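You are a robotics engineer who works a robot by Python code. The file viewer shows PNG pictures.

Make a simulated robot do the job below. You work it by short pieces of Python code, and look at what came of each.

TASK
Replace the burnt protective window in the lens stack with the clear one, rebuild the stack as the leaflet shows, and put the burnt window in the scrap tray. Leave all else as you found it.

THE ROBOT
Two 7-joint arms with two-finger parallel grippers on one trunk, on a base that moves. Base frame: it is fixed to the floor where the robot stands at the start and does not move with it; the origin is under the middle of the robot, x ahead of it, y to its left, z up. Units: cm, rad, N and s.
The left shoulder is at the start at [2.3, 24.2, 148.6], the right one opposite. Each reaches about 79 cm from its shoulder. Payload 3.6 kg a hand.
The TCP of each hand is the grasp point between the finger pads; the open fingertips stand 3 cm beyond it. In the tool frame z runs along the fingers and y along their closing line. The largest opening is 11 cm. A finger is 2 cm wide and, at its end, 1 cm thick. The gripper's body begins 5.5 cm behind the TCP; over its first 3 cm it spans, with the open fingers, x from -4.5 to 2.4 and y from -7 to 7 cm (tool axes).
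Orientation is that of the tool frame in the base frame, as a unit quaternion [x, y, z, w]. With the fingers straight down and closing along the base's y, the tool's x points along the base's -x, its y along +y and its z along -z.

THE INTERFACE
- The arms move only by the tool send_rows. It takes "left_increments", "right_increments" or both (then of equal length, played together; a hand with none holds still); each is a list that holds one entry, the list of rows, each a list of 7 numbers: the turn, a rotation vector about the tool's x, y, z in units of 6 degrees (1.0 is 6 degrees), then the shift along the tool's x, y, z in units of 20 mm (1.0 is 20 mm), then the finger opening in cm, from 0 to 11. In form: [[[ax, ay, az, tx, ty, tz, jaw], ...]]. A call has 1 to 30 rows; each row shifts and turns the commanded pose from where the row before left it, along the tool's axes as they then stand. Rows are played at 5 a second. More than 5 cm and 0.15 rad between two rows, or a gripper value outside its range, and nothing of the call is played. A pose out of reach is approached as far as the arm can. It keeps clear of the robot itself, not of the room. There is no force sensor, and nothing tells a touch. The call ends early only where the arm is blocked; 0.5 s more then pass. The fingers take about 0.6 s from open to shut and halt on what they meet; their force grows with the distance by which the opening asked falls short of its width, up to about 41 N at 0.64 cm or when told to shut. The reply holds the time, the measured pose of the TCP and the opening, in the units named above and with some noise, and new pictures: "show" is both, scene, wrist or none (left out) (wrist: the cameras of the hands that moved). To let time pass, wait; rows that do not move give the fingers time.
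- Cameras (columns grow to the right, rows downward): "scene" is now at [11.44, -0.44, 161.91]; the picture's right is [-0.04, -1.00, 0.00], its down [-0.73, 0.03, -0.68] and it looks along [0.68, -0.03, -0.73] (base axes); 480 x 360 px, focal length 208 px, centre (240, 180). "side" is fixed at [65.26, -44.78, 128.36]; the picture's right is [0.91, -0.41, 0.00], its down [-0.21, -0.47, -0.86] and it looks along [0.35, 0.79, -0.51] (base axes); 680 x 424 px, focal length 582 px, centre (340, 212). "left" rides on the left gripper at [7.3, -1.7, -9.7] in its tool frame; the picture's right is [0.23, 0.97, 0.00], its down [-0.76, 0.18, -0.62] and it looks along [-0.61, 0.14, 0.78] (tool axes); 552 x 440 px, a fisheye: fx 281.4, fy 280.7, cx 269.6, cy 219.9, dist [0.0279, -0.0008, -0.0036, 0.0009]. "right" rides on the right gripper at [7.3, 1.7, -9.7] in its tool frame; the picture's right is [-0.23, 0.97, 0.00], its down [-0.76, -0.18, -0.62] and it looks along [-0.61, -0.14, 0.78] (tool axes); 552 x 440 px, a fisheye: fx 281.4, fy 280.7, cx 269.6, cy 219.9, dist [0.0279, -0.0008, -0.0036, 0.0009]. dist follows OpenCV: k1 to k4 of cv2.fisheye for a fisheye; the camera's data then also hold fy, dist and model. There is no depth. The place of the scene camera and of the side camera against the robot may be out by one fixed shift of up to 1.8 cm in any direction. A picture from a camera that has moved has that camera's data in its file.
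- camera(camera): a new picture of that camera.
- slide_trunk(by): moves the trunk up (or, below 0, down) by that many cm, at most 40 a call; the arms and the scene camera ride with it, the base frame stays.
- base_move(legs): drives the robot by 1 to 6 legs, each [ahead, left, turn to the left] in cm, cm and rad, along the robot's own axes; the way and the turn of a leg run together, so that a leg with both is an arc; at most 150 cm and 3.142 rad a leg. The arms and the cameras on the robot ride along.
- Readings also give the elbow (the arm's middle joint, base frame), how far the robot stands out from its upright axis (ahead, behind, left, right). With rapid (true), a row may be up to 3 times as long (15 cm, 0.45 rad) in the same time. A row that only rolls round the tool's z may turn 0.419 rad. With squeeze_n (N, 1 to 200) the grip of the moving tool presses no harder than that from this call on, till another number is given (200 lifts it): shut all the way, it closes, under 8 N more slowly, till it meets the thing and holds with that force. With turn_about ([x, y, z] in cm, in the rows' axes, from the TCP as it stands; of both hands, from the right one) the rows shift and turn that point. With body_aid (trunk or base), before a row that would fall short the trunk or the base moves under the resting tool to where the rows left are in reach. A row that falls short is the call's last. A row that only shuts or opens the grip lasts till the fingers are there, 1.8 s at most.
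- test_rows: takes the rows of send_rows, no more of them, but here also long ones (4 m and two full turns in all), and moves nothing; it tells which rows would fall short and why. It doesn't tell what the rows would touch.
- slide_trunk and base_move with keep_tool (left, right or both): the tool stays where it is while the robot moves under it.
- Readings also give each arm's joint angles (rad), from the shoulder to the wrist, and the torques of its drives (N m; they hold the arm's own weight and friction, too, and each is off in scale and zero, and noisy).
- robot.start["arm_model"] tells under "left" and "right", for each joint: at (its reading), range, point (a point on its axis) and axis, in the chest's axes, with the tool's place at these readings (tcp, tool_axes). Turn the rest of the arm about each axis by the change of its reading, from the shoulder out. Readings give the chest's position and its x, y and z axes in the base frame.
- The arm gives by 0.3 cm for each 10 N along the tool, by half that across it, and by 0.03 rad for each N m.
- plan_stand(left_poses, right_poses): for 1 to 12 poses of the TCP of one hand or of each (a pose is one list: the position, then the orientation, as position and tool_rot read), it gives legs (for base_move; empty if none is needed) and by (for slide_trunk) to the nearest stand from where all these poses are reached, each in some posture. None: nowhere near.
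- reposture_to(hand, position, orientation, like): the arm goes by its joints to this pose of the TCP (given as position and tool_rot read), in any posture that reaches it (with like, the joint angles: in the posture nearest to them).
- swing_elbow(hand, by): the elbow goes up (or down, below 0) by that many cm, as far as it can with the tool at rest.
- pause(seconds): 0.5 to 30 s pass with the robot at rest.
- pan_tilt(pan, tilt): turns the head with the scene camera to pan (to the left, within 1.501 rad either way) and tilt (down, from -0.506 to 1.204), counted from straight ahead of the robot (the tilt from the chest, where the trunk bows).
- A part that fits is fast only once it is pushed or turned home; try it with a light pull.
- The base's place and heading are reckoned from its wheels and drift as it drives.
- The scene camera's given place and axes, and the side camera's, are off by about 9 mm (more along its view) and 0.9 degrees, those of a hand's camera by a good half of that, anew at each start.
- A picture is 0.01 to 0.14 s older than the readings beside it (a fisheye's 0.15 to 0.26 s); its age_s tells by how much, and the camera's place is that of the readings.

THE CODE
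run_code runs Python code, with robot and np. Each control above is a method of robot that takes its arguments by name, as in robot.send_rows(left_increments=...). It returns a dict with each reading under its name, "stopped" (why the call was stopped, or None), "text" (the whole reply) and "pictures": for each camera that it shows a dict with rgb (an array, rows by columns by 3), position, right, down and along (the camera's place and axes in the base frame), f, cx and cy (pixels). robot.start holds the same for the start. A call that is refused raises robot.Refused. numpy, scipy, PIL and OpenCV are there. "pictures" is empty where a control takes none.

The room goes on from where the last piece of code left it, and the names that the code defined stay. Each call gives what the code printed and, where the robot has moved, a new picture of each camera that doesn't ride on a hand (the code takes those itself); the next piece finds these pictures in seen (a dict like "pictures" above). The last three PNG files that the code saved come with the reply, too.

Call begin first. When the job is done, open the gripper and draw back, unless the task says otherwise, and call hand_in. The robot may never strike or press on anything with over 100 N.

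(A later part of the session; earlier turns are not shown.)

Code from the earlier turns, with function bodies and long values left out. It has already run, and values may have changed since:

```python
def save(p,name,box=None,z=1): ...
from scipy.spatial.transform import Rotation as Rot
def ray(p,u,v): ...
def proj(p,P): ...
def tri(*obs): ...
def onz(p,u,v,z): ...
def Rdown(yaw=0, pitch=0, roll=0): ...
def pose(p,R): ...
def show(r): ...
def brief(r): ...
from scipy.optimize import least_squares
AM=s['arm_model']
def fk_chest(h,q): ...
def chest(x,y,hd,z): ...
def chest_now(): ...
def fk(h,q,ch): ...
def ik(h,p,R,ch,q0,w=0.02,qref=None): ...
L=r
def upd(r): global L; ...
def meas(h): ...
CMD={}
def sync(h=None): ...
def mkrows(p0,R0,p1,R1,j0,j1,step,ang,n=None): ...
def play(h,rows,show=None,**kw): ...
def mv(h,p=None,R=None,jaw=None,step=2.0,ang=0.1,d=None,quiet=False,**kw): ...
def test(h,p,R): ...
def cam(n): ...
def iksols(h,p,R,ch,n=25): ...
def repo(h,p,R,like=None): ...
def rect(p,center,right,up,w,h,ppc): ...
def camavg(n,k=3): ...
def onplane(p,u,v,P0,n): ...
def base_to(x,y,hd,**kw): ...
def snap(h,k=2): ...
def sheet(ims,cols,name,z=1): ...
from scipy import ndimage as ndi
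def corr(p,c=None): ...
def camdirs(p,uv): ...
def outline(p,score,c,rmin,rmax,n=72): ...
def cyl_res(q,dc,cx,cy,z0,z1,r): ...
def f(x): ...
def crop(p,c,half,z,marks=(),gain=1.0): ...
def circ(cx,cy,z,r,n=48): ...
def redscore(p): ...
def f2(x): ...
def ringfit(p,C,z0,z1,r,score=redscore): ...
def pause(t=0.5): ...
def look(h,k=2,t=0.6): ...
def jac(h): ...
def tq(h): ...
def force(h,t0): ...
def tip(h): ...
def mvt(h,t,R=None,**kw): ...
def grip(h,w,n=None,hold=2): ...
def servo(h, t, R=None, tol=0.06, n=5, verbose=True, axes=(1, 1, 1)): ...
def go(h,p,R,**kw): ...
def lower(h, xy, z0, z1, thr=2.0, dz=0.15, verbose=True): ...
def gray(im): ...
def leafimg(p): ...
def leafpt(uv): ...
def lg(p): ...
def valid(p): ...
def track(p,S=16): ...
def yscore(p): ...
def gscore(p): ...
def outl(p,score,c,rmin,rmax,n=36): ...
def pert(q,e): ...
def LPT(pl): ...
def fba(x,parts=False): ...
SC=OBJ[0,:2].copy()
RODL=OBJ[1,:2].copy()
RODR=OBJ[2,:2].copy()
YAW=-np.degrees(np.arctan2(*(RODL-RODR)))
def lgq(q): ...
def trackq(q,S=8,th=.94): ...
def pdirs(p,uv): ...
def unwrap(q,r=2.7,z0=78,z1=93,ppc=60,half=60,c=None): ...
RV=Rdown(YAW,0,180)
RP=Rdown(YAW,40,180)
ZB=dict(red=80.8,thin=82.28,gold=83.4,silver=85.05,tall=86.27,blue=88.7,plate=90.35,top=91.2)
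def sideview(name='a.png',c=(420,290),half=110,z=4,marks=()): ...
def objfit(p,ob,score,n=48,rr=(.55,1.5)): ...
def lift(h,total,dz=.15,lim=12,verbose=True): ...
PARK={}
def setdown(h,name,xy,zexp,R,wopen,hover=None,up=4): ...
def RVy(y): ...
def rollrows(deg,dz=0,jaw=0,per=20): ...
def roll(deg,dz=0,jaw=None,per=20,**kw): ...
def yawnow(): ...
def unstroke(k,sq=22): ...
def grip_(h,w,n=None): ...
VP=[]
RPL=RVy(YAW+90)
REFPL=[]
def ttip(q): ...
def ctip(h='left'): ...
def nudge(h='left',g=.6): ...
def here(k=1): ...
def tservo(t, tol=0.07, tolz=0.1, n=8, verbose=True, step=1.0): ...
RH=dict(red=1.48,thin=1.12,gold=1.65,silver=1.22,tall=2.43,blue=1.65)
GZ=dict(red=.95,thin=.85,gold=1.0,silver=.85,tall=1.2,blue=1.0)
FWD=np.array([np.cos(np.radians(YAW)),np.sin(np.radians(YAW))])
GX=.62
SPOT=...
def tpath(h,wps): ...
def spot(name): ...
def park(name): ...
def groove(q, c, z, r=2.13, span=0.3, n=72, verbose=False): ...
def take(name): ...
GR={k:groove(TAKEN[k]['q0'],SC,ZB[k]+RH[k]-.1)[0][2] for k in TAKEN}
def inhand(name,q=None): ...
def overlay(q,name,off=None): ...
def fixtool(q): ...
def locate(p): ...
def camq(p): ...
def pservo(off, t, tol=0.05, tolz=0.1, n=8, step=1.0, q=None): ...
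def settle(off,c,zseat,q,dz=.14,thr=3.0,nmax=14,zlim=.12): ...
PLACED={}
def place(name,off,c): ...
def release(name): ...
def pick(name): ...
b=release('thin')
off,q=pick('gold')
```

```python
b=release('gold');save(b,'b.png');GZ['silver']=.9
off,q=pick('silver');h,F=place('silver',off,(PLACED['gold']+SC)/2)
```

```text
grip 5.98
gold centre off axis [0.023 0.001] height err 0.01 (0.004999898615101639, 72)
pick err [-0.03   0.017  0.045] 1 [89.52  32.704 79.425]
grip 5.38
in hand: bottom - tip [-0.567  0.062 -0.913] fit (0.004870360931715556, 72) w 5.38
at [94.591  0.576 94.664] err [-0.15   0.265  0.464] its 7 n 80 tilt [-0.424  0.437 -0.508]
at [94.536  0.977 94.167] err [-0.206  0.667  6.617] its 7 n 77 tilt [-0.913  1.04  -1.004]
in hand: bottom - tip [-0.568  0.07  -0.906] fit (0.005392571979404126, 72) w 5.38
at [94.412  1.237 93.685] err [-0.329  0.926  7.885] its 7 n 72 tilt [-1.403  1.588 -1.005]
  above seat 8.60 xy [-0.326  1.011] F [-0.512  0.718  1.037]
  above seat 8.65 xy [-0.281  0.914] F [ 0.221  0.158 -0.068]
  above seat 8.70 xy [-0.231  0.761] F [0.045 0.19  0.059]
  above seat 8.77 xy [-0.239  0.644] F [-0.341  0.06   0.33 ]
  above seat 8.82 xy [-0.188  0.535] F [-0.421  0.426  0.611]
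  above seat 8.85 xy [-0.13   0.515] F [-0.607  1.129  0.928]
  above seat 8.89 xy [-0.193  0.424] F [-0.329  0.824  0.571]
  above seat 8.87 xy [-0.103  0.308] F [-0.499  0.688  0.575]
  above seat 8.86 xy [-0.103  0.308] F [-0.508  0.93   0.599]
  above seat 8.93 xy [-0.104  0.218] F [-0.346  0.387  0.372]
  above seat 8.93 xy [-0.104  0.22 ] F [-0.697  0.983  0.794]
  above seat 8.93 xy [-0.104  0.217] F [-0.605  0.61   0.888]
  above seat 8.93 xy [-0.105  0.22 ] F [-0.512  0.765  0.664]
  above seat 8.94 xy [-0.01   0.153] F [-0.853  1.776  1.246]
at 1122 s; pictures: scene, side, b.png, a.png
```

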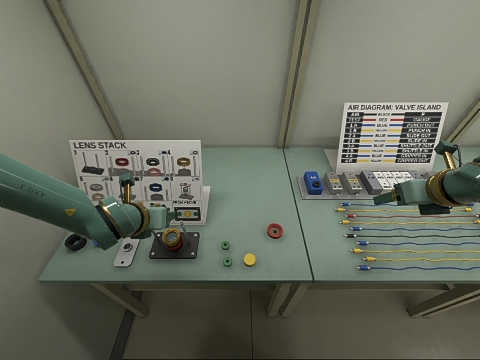

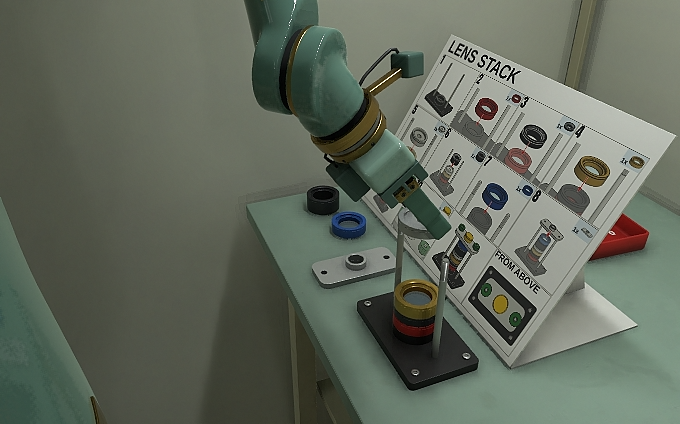

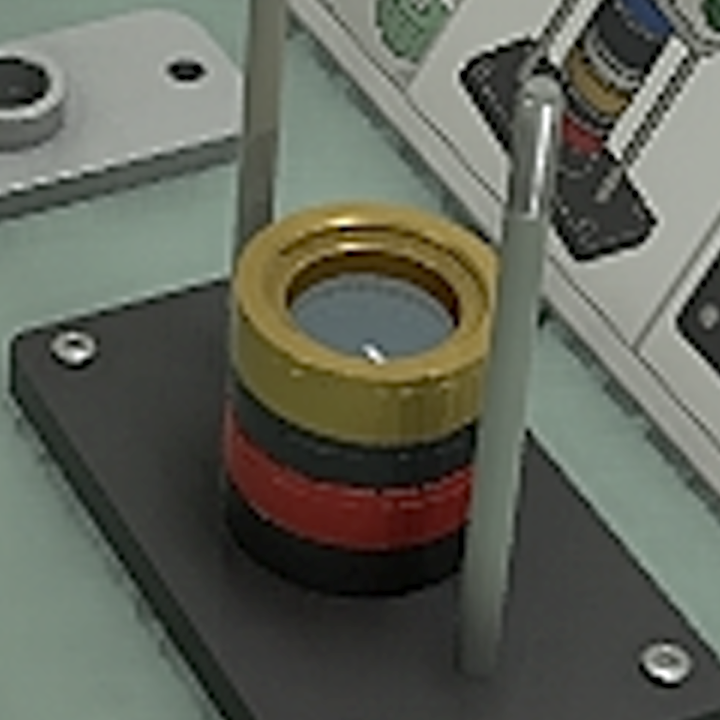

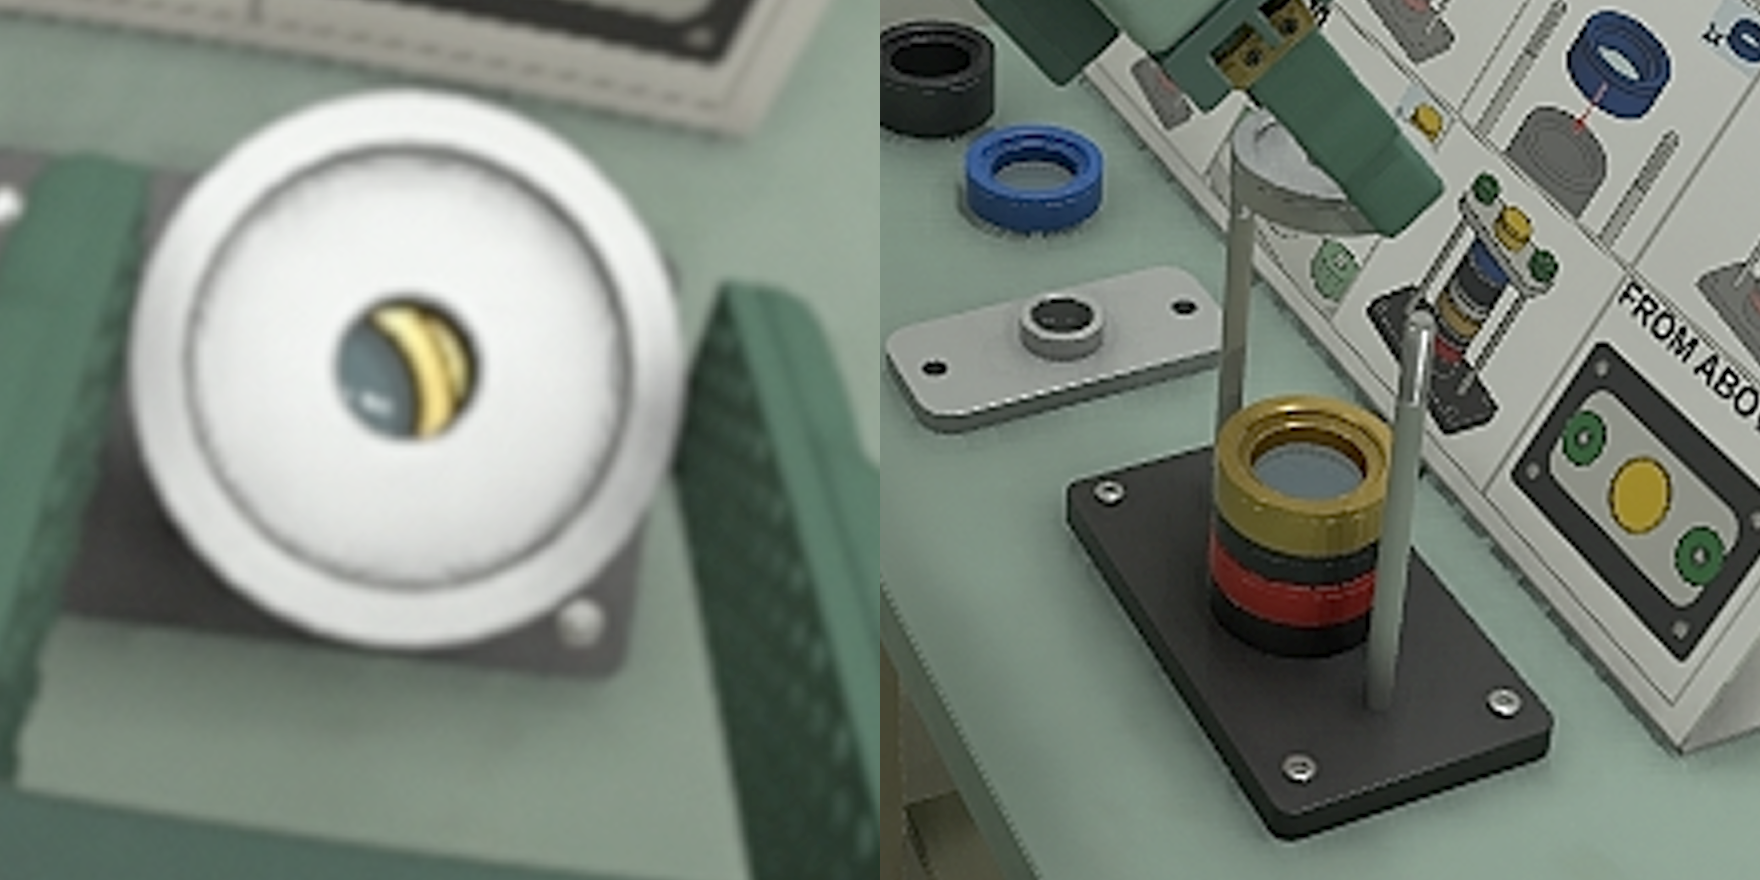

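```python
print(L['left_joint angles'],L['left_elbow'],L['chest position'],L['stands out']);print(AM['left']['range']);print('my cmd tip',ctip(),'measured',tip('left'))
for dz in(0,1,4):
    print(dz,robot.test_rows(left_increments=[mkrows(*CMD['left'],CMD['left'][0]+[0,0,dz],CMD['left'][1],0,0,1,.1)])['text'])
print(robot.test_rows(left_increments=[mkrows(*CMD['left'],CMD['left'][0]+[0,0,-3],CMD['left'][1],0,0,1,.1)])['text'])
```

```text
[-1.159, 2.557, 0.476, 2.119, 0.583, -0.949, -0.679] [78.09, 18.78, 135.47] [49.27, -21.24, 128.93] [49.2, 32.4, 47.7, 61.2]
[[-1.15192, 2.96706], [-0.40143, 2.56563], [-2.56563, 2.56563], [0.03491, 2.51327], [-2.86234, 2.86234], [-2.86234, 2.86234], [-3.00197, 3.00197]]
my cmd tip [101.933 -15.503 -32.254] measured [95.334  0.358 94.805]
0 every row is in reach
1 every row is in reach
4 every row is in reach
left hand would fall short: row 1, 2, 3 (row 1: joint 1, 2 at its end (1 is at the shoulder); short by 1.1 cm and 0.0 rad; another posture of the arm reaches the last pose; with body_aid the robot looks for a place from which the rows are in reach)
at 1122 s; pictures: scene, side
```

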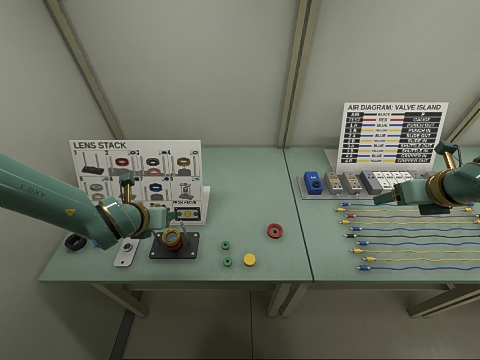

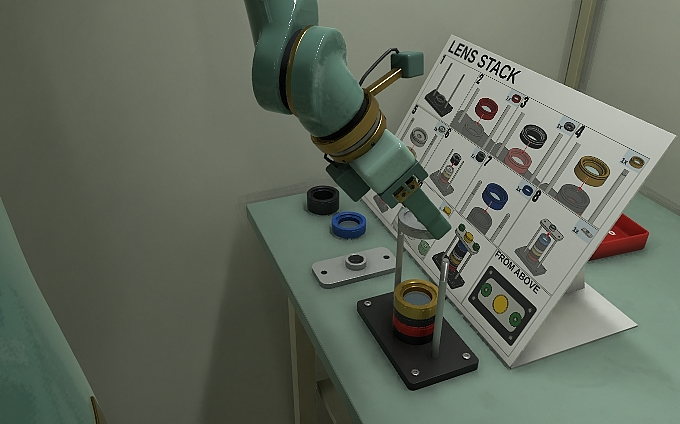

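```python
sync('left')
_mv=mv
def mv(h,*a,**k):
    r=_mv(h,*a,**k)
    e=np.linalg.norm(meas(h)[0]-CMD[h][0])
    if e>1.0 or 'short' in r['text']:
        print(r['text'][:400]);sync(h);raise Exception('fell short by %.2f'%e)
    return r
print(tpath('left',[([95.3,.3,108],RP)]))
mvt('left',[95.3,.3,108],RP,step=2)
q0=np.array(L['left_joint angles']);print(q0)
ch=chest_now()
for tgt in([95.3,0,108],[98,8,108]):
  for like in([.8,.8,-1.0,2.3,1,-1.9,-1.4],[1.6,.9,-2.0,2.3,1,-1.4,-1.2]):
    q1,e=ik('left',np.array(tgt)-3*RP[:,2],RP,ch,like);print(tgt,q1,round(e,2))
    print(np.array([np.r_[(lambda a:a[0]+3*a[1][:,2])(fk('left',q0+(q1-q0)*u,ch)),fk('left',q0+(q1-q0)*u,ch)[2][3]] for u in np.linspace(0,1,7)]).round(0))
```

```text
every row is in reach
left at [ 93.34   0.26 110.24] err [-0.032 -0.096 -0.058] rot [-0.175  0.017  0.149] w 5.38
[-0.834  2.398  0.634  2.309  1.077 -1.089 -1.007]
[95.3, 0, 108] [ 0.936  0.885 -0.908  2.303  1.291 -1.961 -1.418] 0.0
[[ 95.   0. 108.  72.  23. 142.]
 [ 96.  15. 113.  64.  28. 142.]
 [ 93.  23. 113.  58.  32. 138.]
 [ 91.  25. 110.  55.  34. 131.]
 [ 91.  21. 106.  56.  33. 123.]
 [ 93.  11. 105.  62.  30. 118.]
 [ 95.   0. 108.  69.  25. 116.]]
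[95.3, 0, 108] [ 1.802  0.978 -1.902  2.303  1.214 -1.469 -1.219] 0.0
[[ 95.   0. 108.  72.  23. 142.]
 [ 95.  17. 113.  63.  28. 143.]
 [ 91.  26. 113.  55.  32. 139.]
 [ 90.  24. 108.  53.  34. 131.]
 [ 92.  15. 105.  58.  34. 126.]
 [ 94.   5. 106.  65.  31. 125.]
 [ 95.   0. 108.  72.  27. 131.]]
[98, 8, 108] [ 0.813  1.066 -0.726  2.185  1.275 -1.666 -1.762] 0.0
[[ 95.   0. 108.  72.  23. 142.]
 [ 97.  13. 113.  65.  28. 142.]
 [ 95.  22. 115.  59.  32. 139.]
 [ 93.  26. 113.  55.  34. 133.]
 [ 93.  24. 109.  55.  34. 127.]
 [ 95.  18. 107.  59.  32. 121.]
 [ 98.   8. 108.  65.  29. 118.]]
[98, 8, 108] [ 1.797  1.19  -1.889  2.185  1.205 -1.245 -1.592] 0.0
[[ 95.   0. 108.  72.  23. 142.]
 [ 96.  17. 114.  63.  28. 144.]
 [ 92.  27. 114.  55.  32. 141.]
 [ 90.  28. 110.  52.  34. 135.]
 [ 92.  22. 107.  54.  34. 129.]
 [ 96.  14. 106.  60.  33. 127.]
 [ 98.   8. 108.  66.  31. 130.]]
at 1124 s; pictures: scene, side
```

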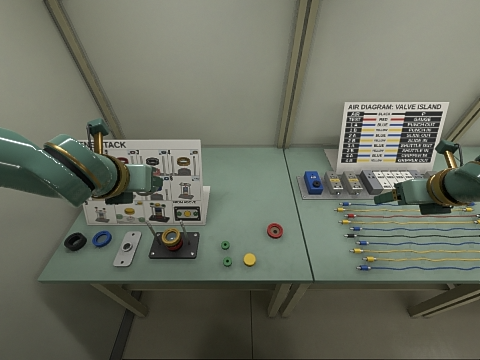

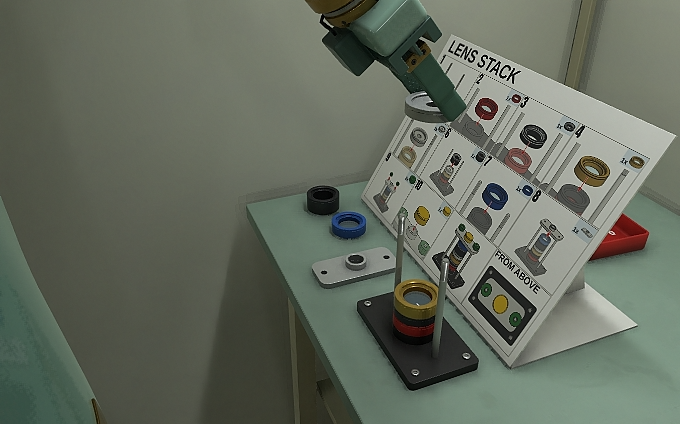

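```python
tgt=np.array([98,12,108.]);q1,e=ik('left',tgt-3*RP[:,2],RP,chest_now(),[.8,1.05,-.7,2.15,1.27,-1.6,-1.85]);print(q1,e)
try: repo('left',tgt-3*RP[:,2],RP,q1)
except robot.Refused as ex: print('refused',ex)
print(L['left_grip_width'])
```

```text
[ 0.737  1.175 -0.65   2.149  1.292 -1.522 -1.897] 7.780551377352357e-05
left [ 96.07  12.03 110.21] [0.733, 1.173, -0.656, 2.145, 1.285, -1.515, -1.899] elbow [62.12, 31.04, 119.65] [51.6, 32.4, 59.9, 61.1]
5.38
at 1127 s; pictures: scene, side
```

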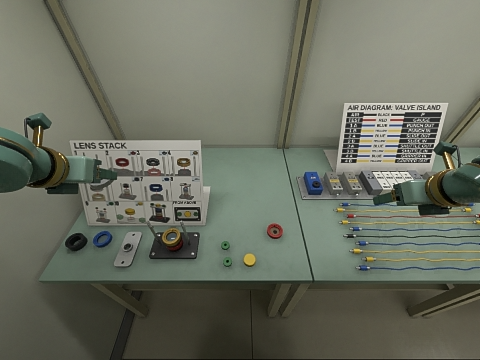

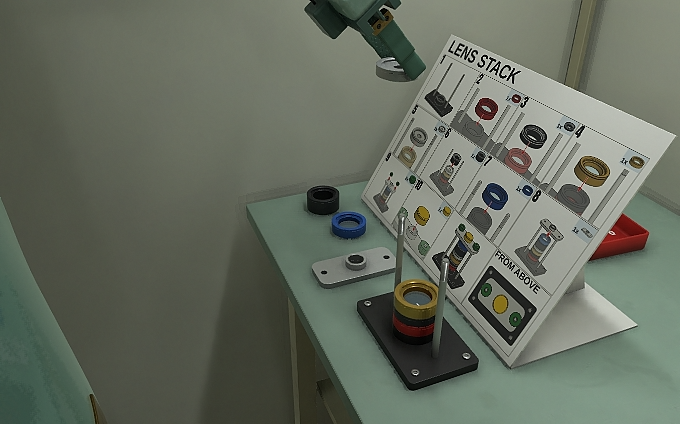

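```python
print(tpath('left',[([*(SC+GX*FWD),96],RP),([*(SC+GX*FWD),85],RP)]))
mvt('left',[*(SC+GX*FWD),96],RP,step=2.5);pause();nudge(g=.6);print(L['left_joint angles'])
off,q=inhand('silver',camq(look('left',3)));h,F=place('silver',off,(PLACED['gold']+SC)/2)
```

```text
every row is in reach
left at [93.44  0.34 98.21] err [ 0.018 -0.008 -0.088] rot [-0.135  0.124  0.041] w 5.38
[0.576, 0.827, -0.89, 2.152, 0.81, -1.616, -1.634]
in hand: bottom - tip [-0.571  0.062 -0.913] fit (0.004272312772056308, 72) w 5.38
at [94.751  0.284 94.223] err [ 0.01  -0.027  0.023] its 1 n 79 tilt [-0.072  0.125  0.046]
at [94.707  0.303 87.684] err [-0.035 -0.007  0.134] its 1 n 44 tilt [-0.052  0.093  0.052]
in hand: bottom - tip [-0.572  0.062 -0.912] fit (0.0049491390375231425, 72) w 5.38
at [94.744  0.326 85.832] err [0.002 0.016 0.032] its 3 n 36 tilt [-0.076  0.142  0.057]
  above seat 0.51 xy [ 0.021 -0.011] F [-0.315 -0.344  0.322]
  above seat 0.30 xy [0.022 0.037] F [-0.515  0.082  0.447]
  above seat 0.25 xy [0.062 0.029] F [-0.66   0.039  0.421]
  above seat 0.09 xy [-0.008  0.029] F [-0.714  0.196  0.495]
  above seat 0.01 xy [-0.055 -0.   ] F [-0.491  0.161  2.259]
  above seat 0.01 xy [-0.046 -0.006] F [-0.099  0.26   4.298]
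at 1146 s; pictures: scene, side, a.png
```

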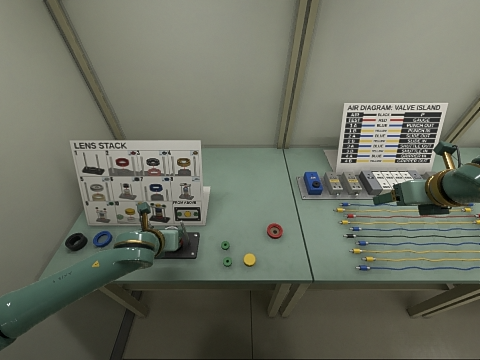

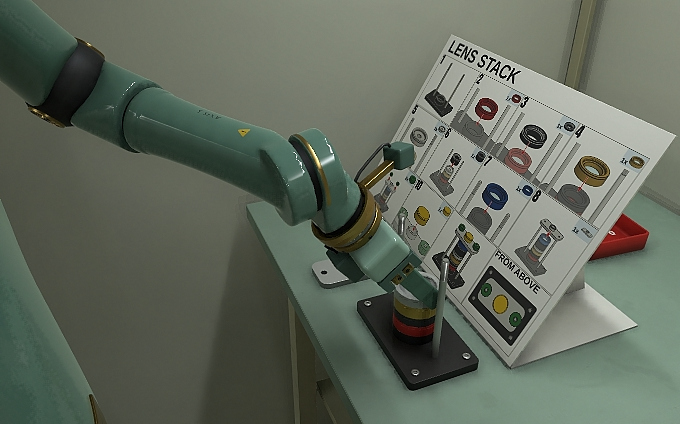

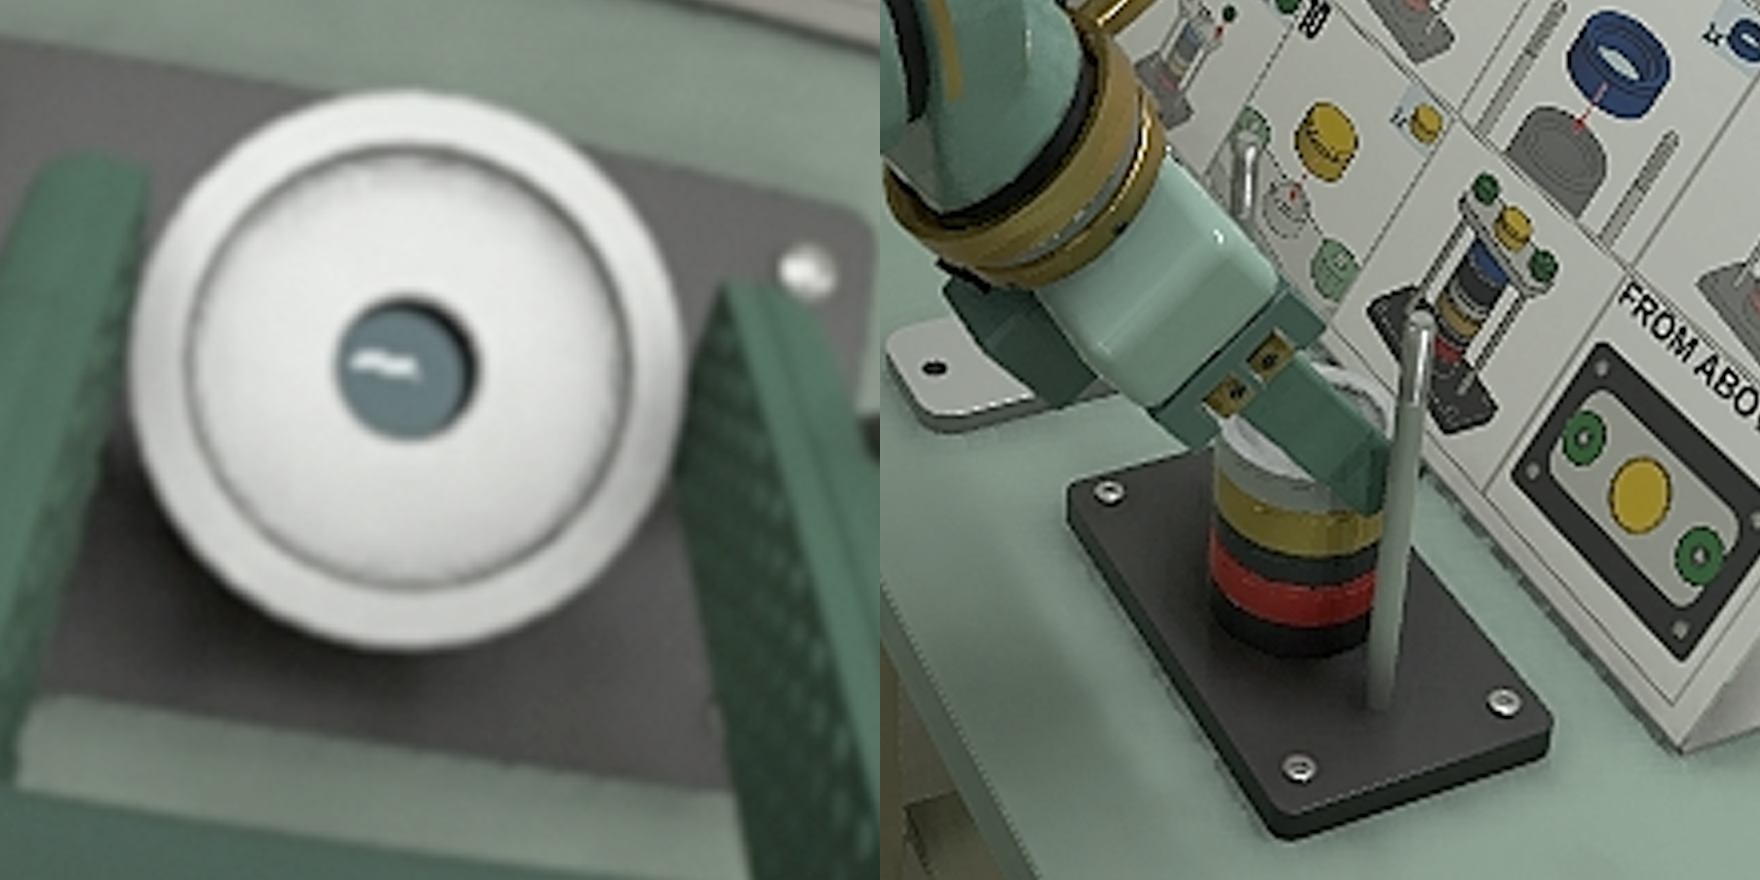

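```python
b=release('silver');save(b,'b.png')
def elbow_to(z):
    d=z-L['left_elbow'][2]
    if abs(d)>2: upd(robot.swing_elbow(hand='left',by=float(d)))
    print('elbow',L['left_elbow'],L['left_joint angles'])
elbow_to(104)
off,q=pick('tall');print(L['left_joint angles'])
if L['left_joint angles'][1]<1.45: h,F=place('tall',off,(PLACED['silver']+SC)/2)
```

```text
grip 6.02
silver centre off axis [-0.013 -0.013] height err 0.01 (0.004901041603242229, 72)
elbow [61.24, 19.35, 104.33] [0.337, 0.613, -0.557, 2.147, 0.77, -1.728, -1.876]
pick err [-0.059 -0.046  0.036] 1 [96.863 33.143 79.732]
grip 5.38
in hand: bottom - tip [-0.535  0.045 -1.253] fit (0.004232854431615474, 72) w 5.38
[0.326, 0.632, -0.548, 2.171, 0.773, -1.731, -1.869]
at [94.766  0.282 94.163] err [ 0.043 -0.021 -0.037] its 1 n 83 tilt [ 0.041 -0.255  0.032]
at [94.802  0.286 88.781] err [ 0.078 -0.018  0.011] its 1 n 58 tilt [ 0.073 -0.252  0.043]
in hand: bottom - tip [-0.535  0.044 -1.25 ] fit (0.004868391622064205, 72) w 5.38
at [94.713  0.29  87.034] err [-0.011 -0.013  0.014] its 2 n 45 tilt [ 0.104 -0.225  0.058]
  above seat 0.44 xy [-0.034  0.077] F [-1.632  1.25   0.922]
  above seat 0.32 xy [-0.075 -0.038] F [ 0.205 -0.131 -0.026]
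  above seat 0.20 xy [-0.024  0.015] F [-0.563  0.756  0.32 ]
  above seat 0.03 xy [0.019 0.005] F [-0.043  0.542  0.094]
  above seat 0.01 xy [0.043 0.072] F [ 0.512 -0.582  1.87 ]
  above seat 0.01 xy [0.033 0.066] F [0.734 1.124 7.262]
at 1186 s; pictures: scene, side, b.png, a.png
```

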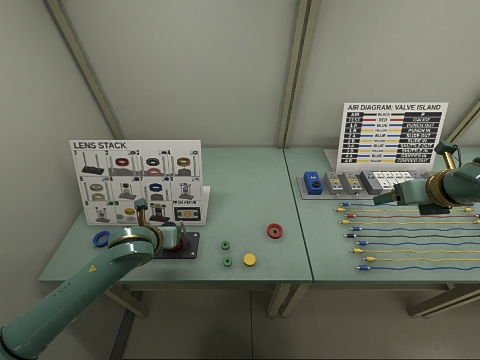

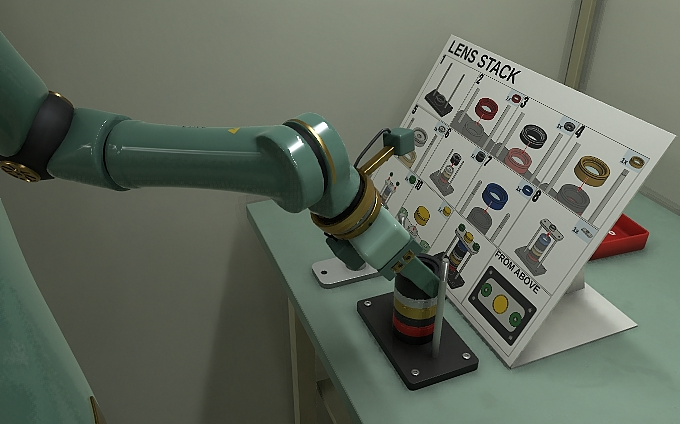

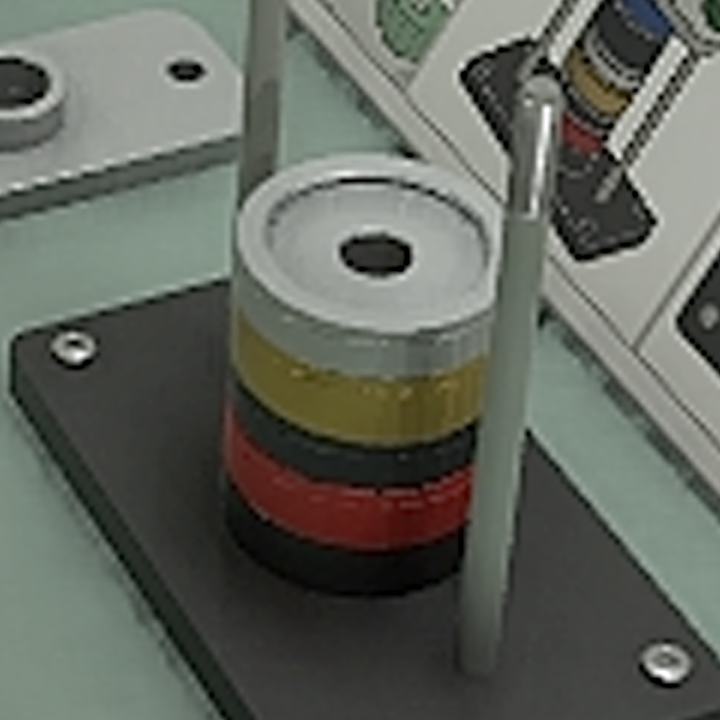

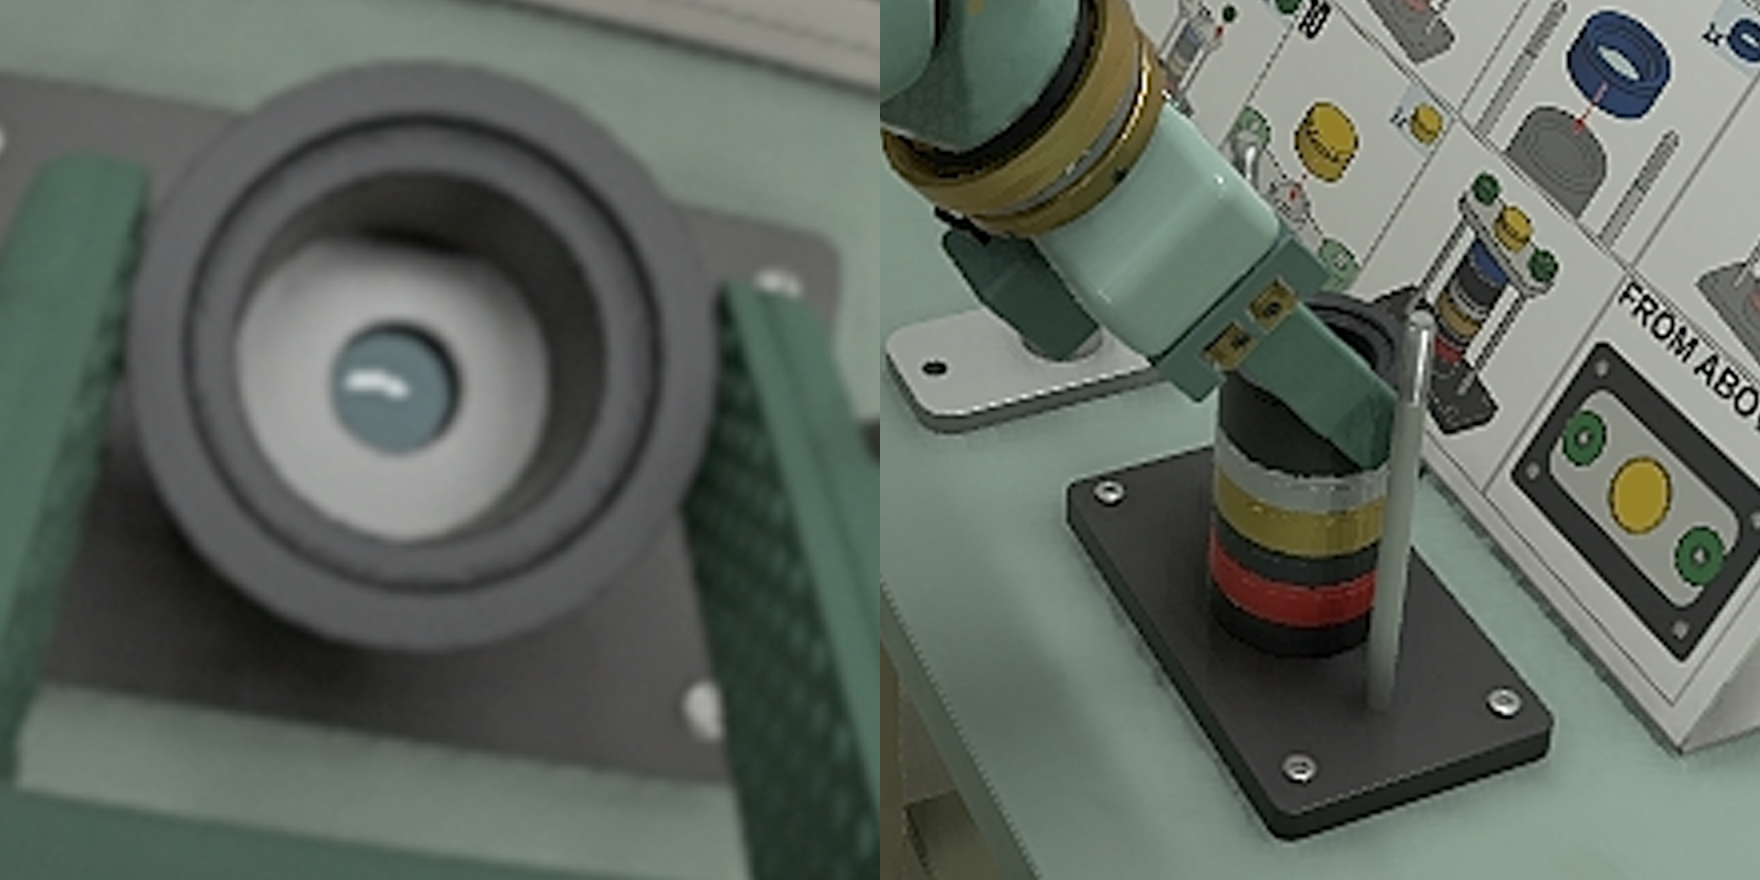

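```python
b=release('tall');save(b,'b.png')
off,q=pick('blue');print(L['left_joint angles'])
if L['left_joint angles'][1]<1.45: h,F=place('blue',off,(PLACED['tall']+SC)/2)
```

```text
grip 5.95
tall centre off axis [-0.002  0.031] height err 0.01 (0.004933694948889178, 72)
pick err [-0.057  0.028  0.033] 1 [97.968 25.104 79.279]
grip 5.35
in hand: bottom - tip [-0.557  0.06  -1.036] fit (0.004852258600285042, 72) w 5.35
[0.33, 0.627, -0.555, 2.159, 0.768, -1.726, -1.869]
at [94.808  0.269 94.202] err [ 0.079 -0.057  0.002] its 1 n 80 tilt [-0.049 -0.012  0.15 ]
in hand: bottom - tip [-0.558  0.058 -1.039] fit (0.004974545429804689, 72) w 5.35
at [94.749  0.334 89.436] err [ 0.02   0.008 -0.014] its 2 n 60 tilt [-0.025  0.03   0.152]
  above seat 0.47 xy [-0.035 -0.007] F [-0.577  0.46   0.253]
  above seat 0.33 xy [-0.067 -0.006] F [ 0.49  -0.122 -0.019]
  above seat 0.23 xy [-0.006  0.001] F [0.276 0.195 0.107]
  above seat 0.06 xy [ 0.025 -0.005] F [-0.282 -0.009  0.278]
  above seat 0.02 xy [ 0.071 -0.001] F [0.81  0.541 3.773]
at 1221 s; pictures: scene, side, b.png, a.png
```

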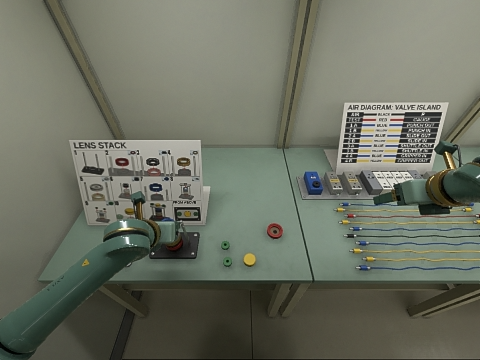

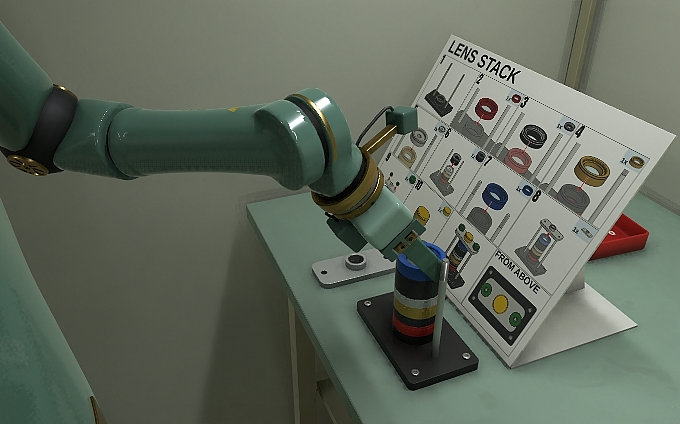

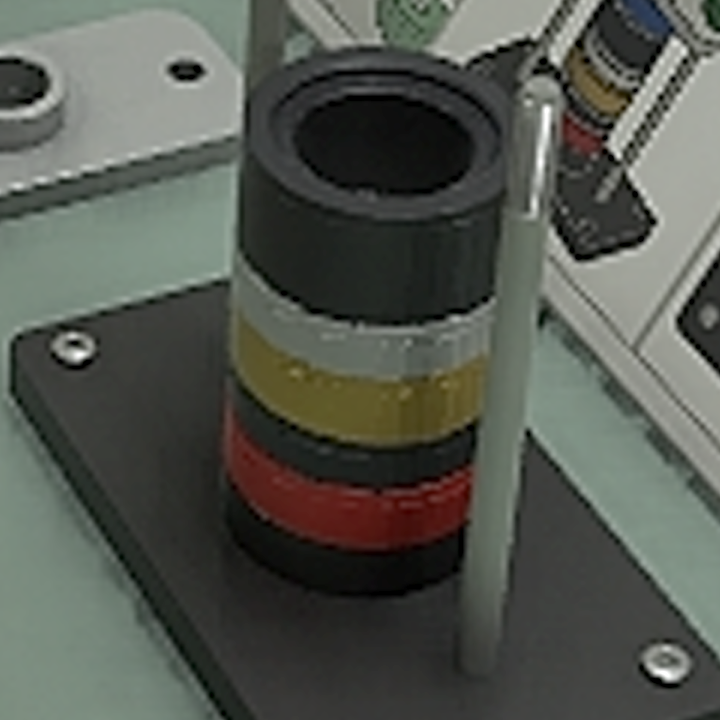

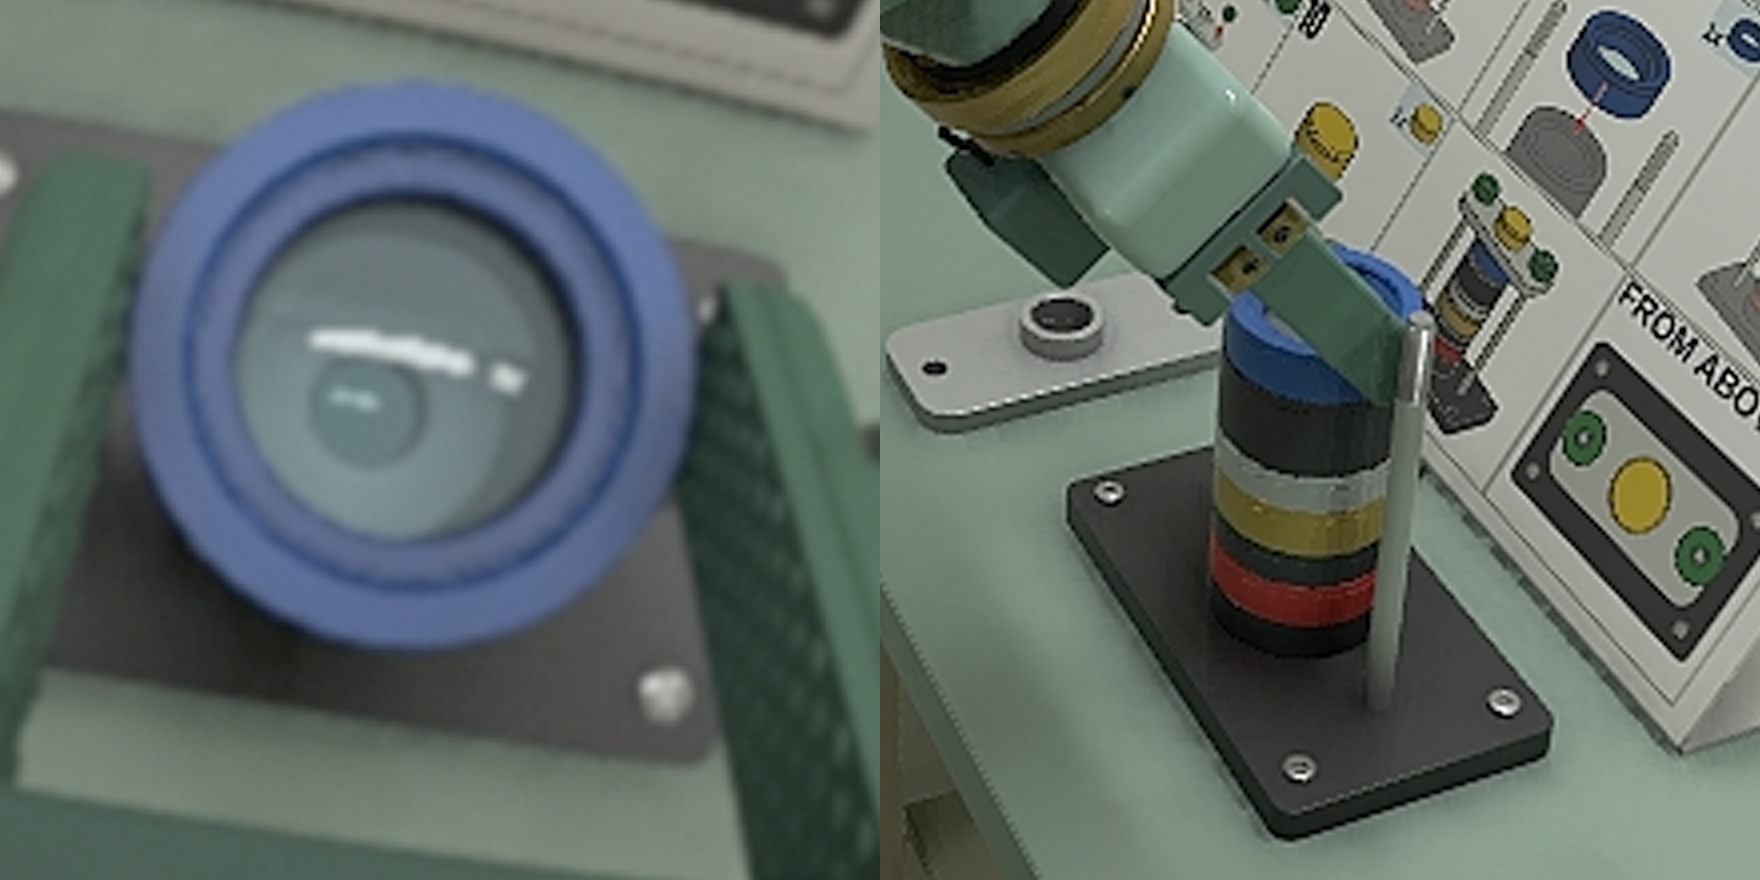

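```python
b=release('blue');save(b,'b.png')
def disc(q,c,z,r,sign=1,span=.22,n=40):
    # circular edge on the plane z; sign 1: dark inside
    g=gray(q['rgb']).astype(np.float32);c=np.array(c[:2],float)
    for it in range(4):
        a=np.linspace(0,2*np.pi,n,endpoint=False);sp=span if it<2 else .13;rs=np.arange(max(r-sp,.02),r+sp,.005)
        P=np.stack([c[0]+np.outer(np.cos(a),rs),c[1]+np.outer(np.sin(a),rs),np.full((n,len(rs)),z)],-1)
        uv=proj(q,P.reshape(-1,3));v=ndi.map_coordinates(g,[uv[:,1],uv[:,0]],order=3).reshape(n,-1)
        d1=sign*ndi.gaussian_filter1d(v,6,axis=1,order=1,mode='nearest');k=d1.argmax(1);ok=(k>2)&(k<len(rs)-3)
        pts=P[np.arange(n),k][ok,:2]
        f_=least_squares(lambda y:np.hypot(*(pts-y[:2]).T)-y[2],[*c,r],loss='cauchy',f_scale=.015);c=f_.x[:2];r=f_.x[2]
    return f_.x,float(np.median(np.abs(f_.fun))),int(ok.sum())
def holes(q,c,yaw,z):
    u=np.array([np.cos(np.radians(yaw)),np.sin(np.radians(yaw))]);A=c+4.74*u;B=c-4.74*u
    for i in range(3):
        a=disc(q,A,z,.46,span=.35);b=disc(q,B,z,.46,span=.35);k=9.48/np.linalg.norm(a[0][:2]-b[0][:2]);o=q['position']
        A=o[:2]+(a[0][:2]-o[:2])*k;B=o[:2]+(b[0][:2]-o[:2])*k;z=o[2]+(z-o[2])*k
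    return np.r_[(A+B)/2,z],float(np.degrees(np.arctan2(*(A-B)[::-1]))),(a,b)
# stud tips from the earlier views
for nm,P,views in(('L',RODL,[VP[1],VP[3],VP[0]]),('R',RODR,[VP[0],VP[3],VP[2]])):
    obs=[]
    for v in views:
        d=disc(v,P,92.7,.3,sign=-1);obs.append((v,*proj(v,[*d[0][:2],92.7])[0]))
    print(nm,tri(*obs),P)
PC=PARK['plate'][0][:2].copy()
print(tpath('left',[([*PC,96],RV),([*PC,78.2],RV)]))
mvt('left',[*PC,96],RV,jaw=6.6,step=2.5,quiet=True);mvt('left',[*PC,81],step=2.5);pause();nudge();print(L['left_joint angles'],L['left_elbow'])
q=camq(look('left',2));H=holes(q,PC,YAW,78.85);print(H,ttip(q));save(q,'a.png',z=1.5)
```

```text
grip 5.99
blue centre off axis [0.033 0.001] height err 0.01 (0.004551724656315814, 72)
L (array([94.883,  5.017, 92.687]), [0.02, 0.03, 0.01]) [94.867  5.043]
R (array([94.596, -4.412, 92.691]), [0.02, 0.01, 0.01]) [94.589 -4.432]
every row is in reach
left at [94.1  15.3  83.91] err [ 0.05  -0.124 -0.09 ] rot [ 0.232  0.226 -0.157] w 6.57
[0.531, 0.625, -0.49, 1.302, 1.318, -1.838, -2.365] [65.63, 19.76, 106.58]
(array([94.012, 15.456, 78.796]), -1.6478334771947953, ((array([98.75 , 15.319,  0.444]), 0.004850509851496904, 40), (array([89.274, 15.592,  0.414]), 0.001292967792397598, 40))) [94.078 15.48  80.99 ]
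at 1231 s; pictures: scene, side, b.png, a.png
```

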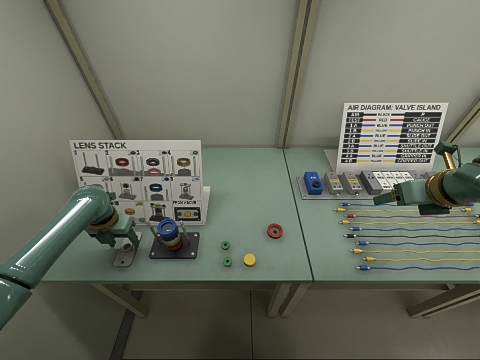

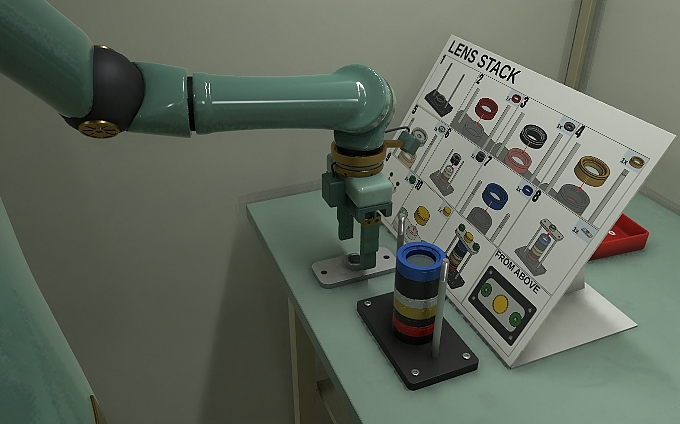

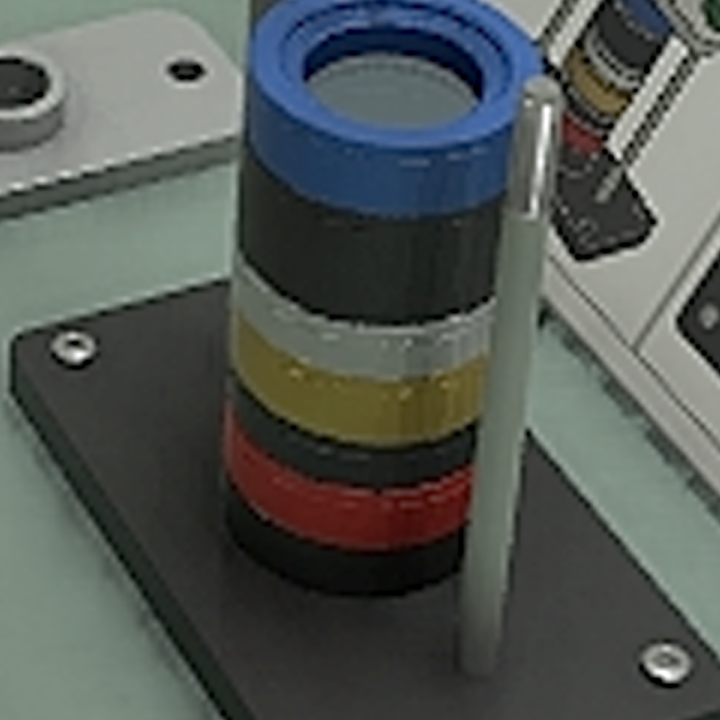

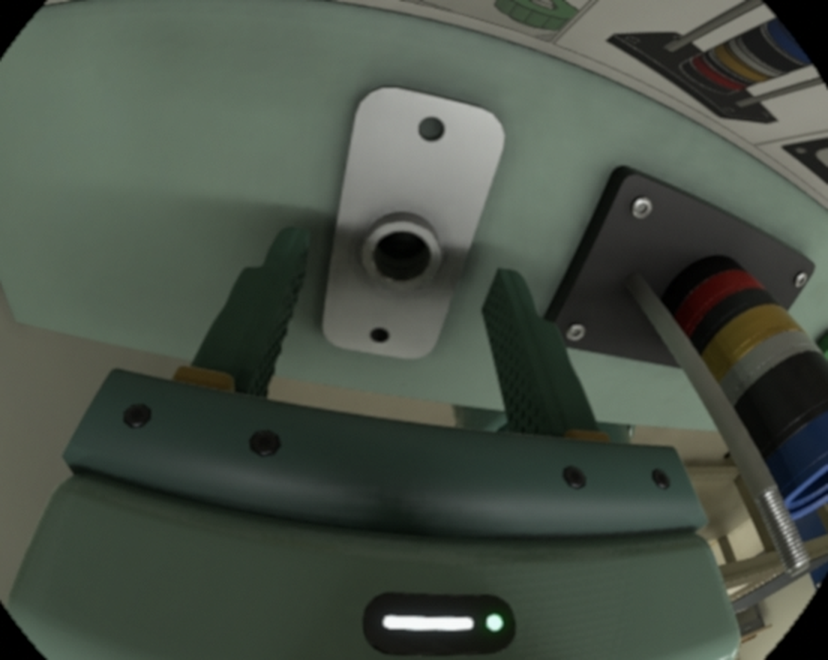

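```python
e=np.r_[H[0][:2]+[0,-.05],H[0][2]-.55]-ttip(q);mv('left',d=e+[0,0,.4],step=1,quiet=True)
for i in range(4):
    q=camq(look('left'));H=holes(q,H[0][:2],YAW,78.8);e=np.r_[H[0][:2]+[0,-.05],H[0][2]-.58]-ttip(q)
    if np.abs(e).max()<.08:break
    mv('left',d=e*.8,quiet=True)
print(e,tip('left'))
grip('left',0,22);mv('left',d=[0,0,1],step=.5,quiet=True);mvt('left',[*ctip()[:2],96],step=2,quiet=True)
mvt('left',[*SC,96],RPL,step=2,ang=.1);pause();nudge();print(L['left_joint angles'],L['left_elbow'])
def plate_inhand(q):
    t=ttip(q);H=holes(q,t[:2],YAW+90,t[2]+.58);hy=np.degrees(np.arctan2(q['tR'][1,0],q['tR'][0,0]))
    print('plate - tip',H[0]-t,'plate yaw',H[1],'hand yaw',hy,H[2]);return q['tR'].T@(H[0]-q['tp']),H[1]-hy
q=here(3);offP,dyaw=plate_inhand(q);print(q['n'],q['e']);save(q,'a.png',z=1.5)
print(plate_inhand(locate(REFPL[-1])))
```

```text
[-0.018  0.03  -0.017] [94.134 15.346 78.24 ]
grip 5.37
left at [94.79  0.27 99.15] err [ 0.06 -0.04  0.15] rot [-0.16   0.164 -0.107] w 5.37
[0.948, 0.632, -0.918, 1.679, 1.852, -2.25, 0.019] [73.47, 19.35, 113.32]
plate - tip [-0.022 -0.02   0.605] plate yaw 88.06579299900882 hand yaw 88.12156932915862 ((array([94.945,  5.032,  0.452]), 0.002504778456202811, 40), (array([94.625, -4.442,  0.416]), 0.005368236293981782, 40))
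48 [-0.013  0.083  0.012  0.001  0.     0.002]
plate - tip [-0.029  0.028  0.545] plate yaw 88.11766782351813 hand yaw 88.17008711536303 ((array([94.786,  5.047,  0.462]), 0.006566497844585351, 40), (array([94.474, -4.429,  0.414]), 0.005980151697588282, 40))
(array([ 0.027, -0.031,  2.455]), np.float64(-0.05241929184489891))
at 1245 s; pictures: scene, side, a.png
```

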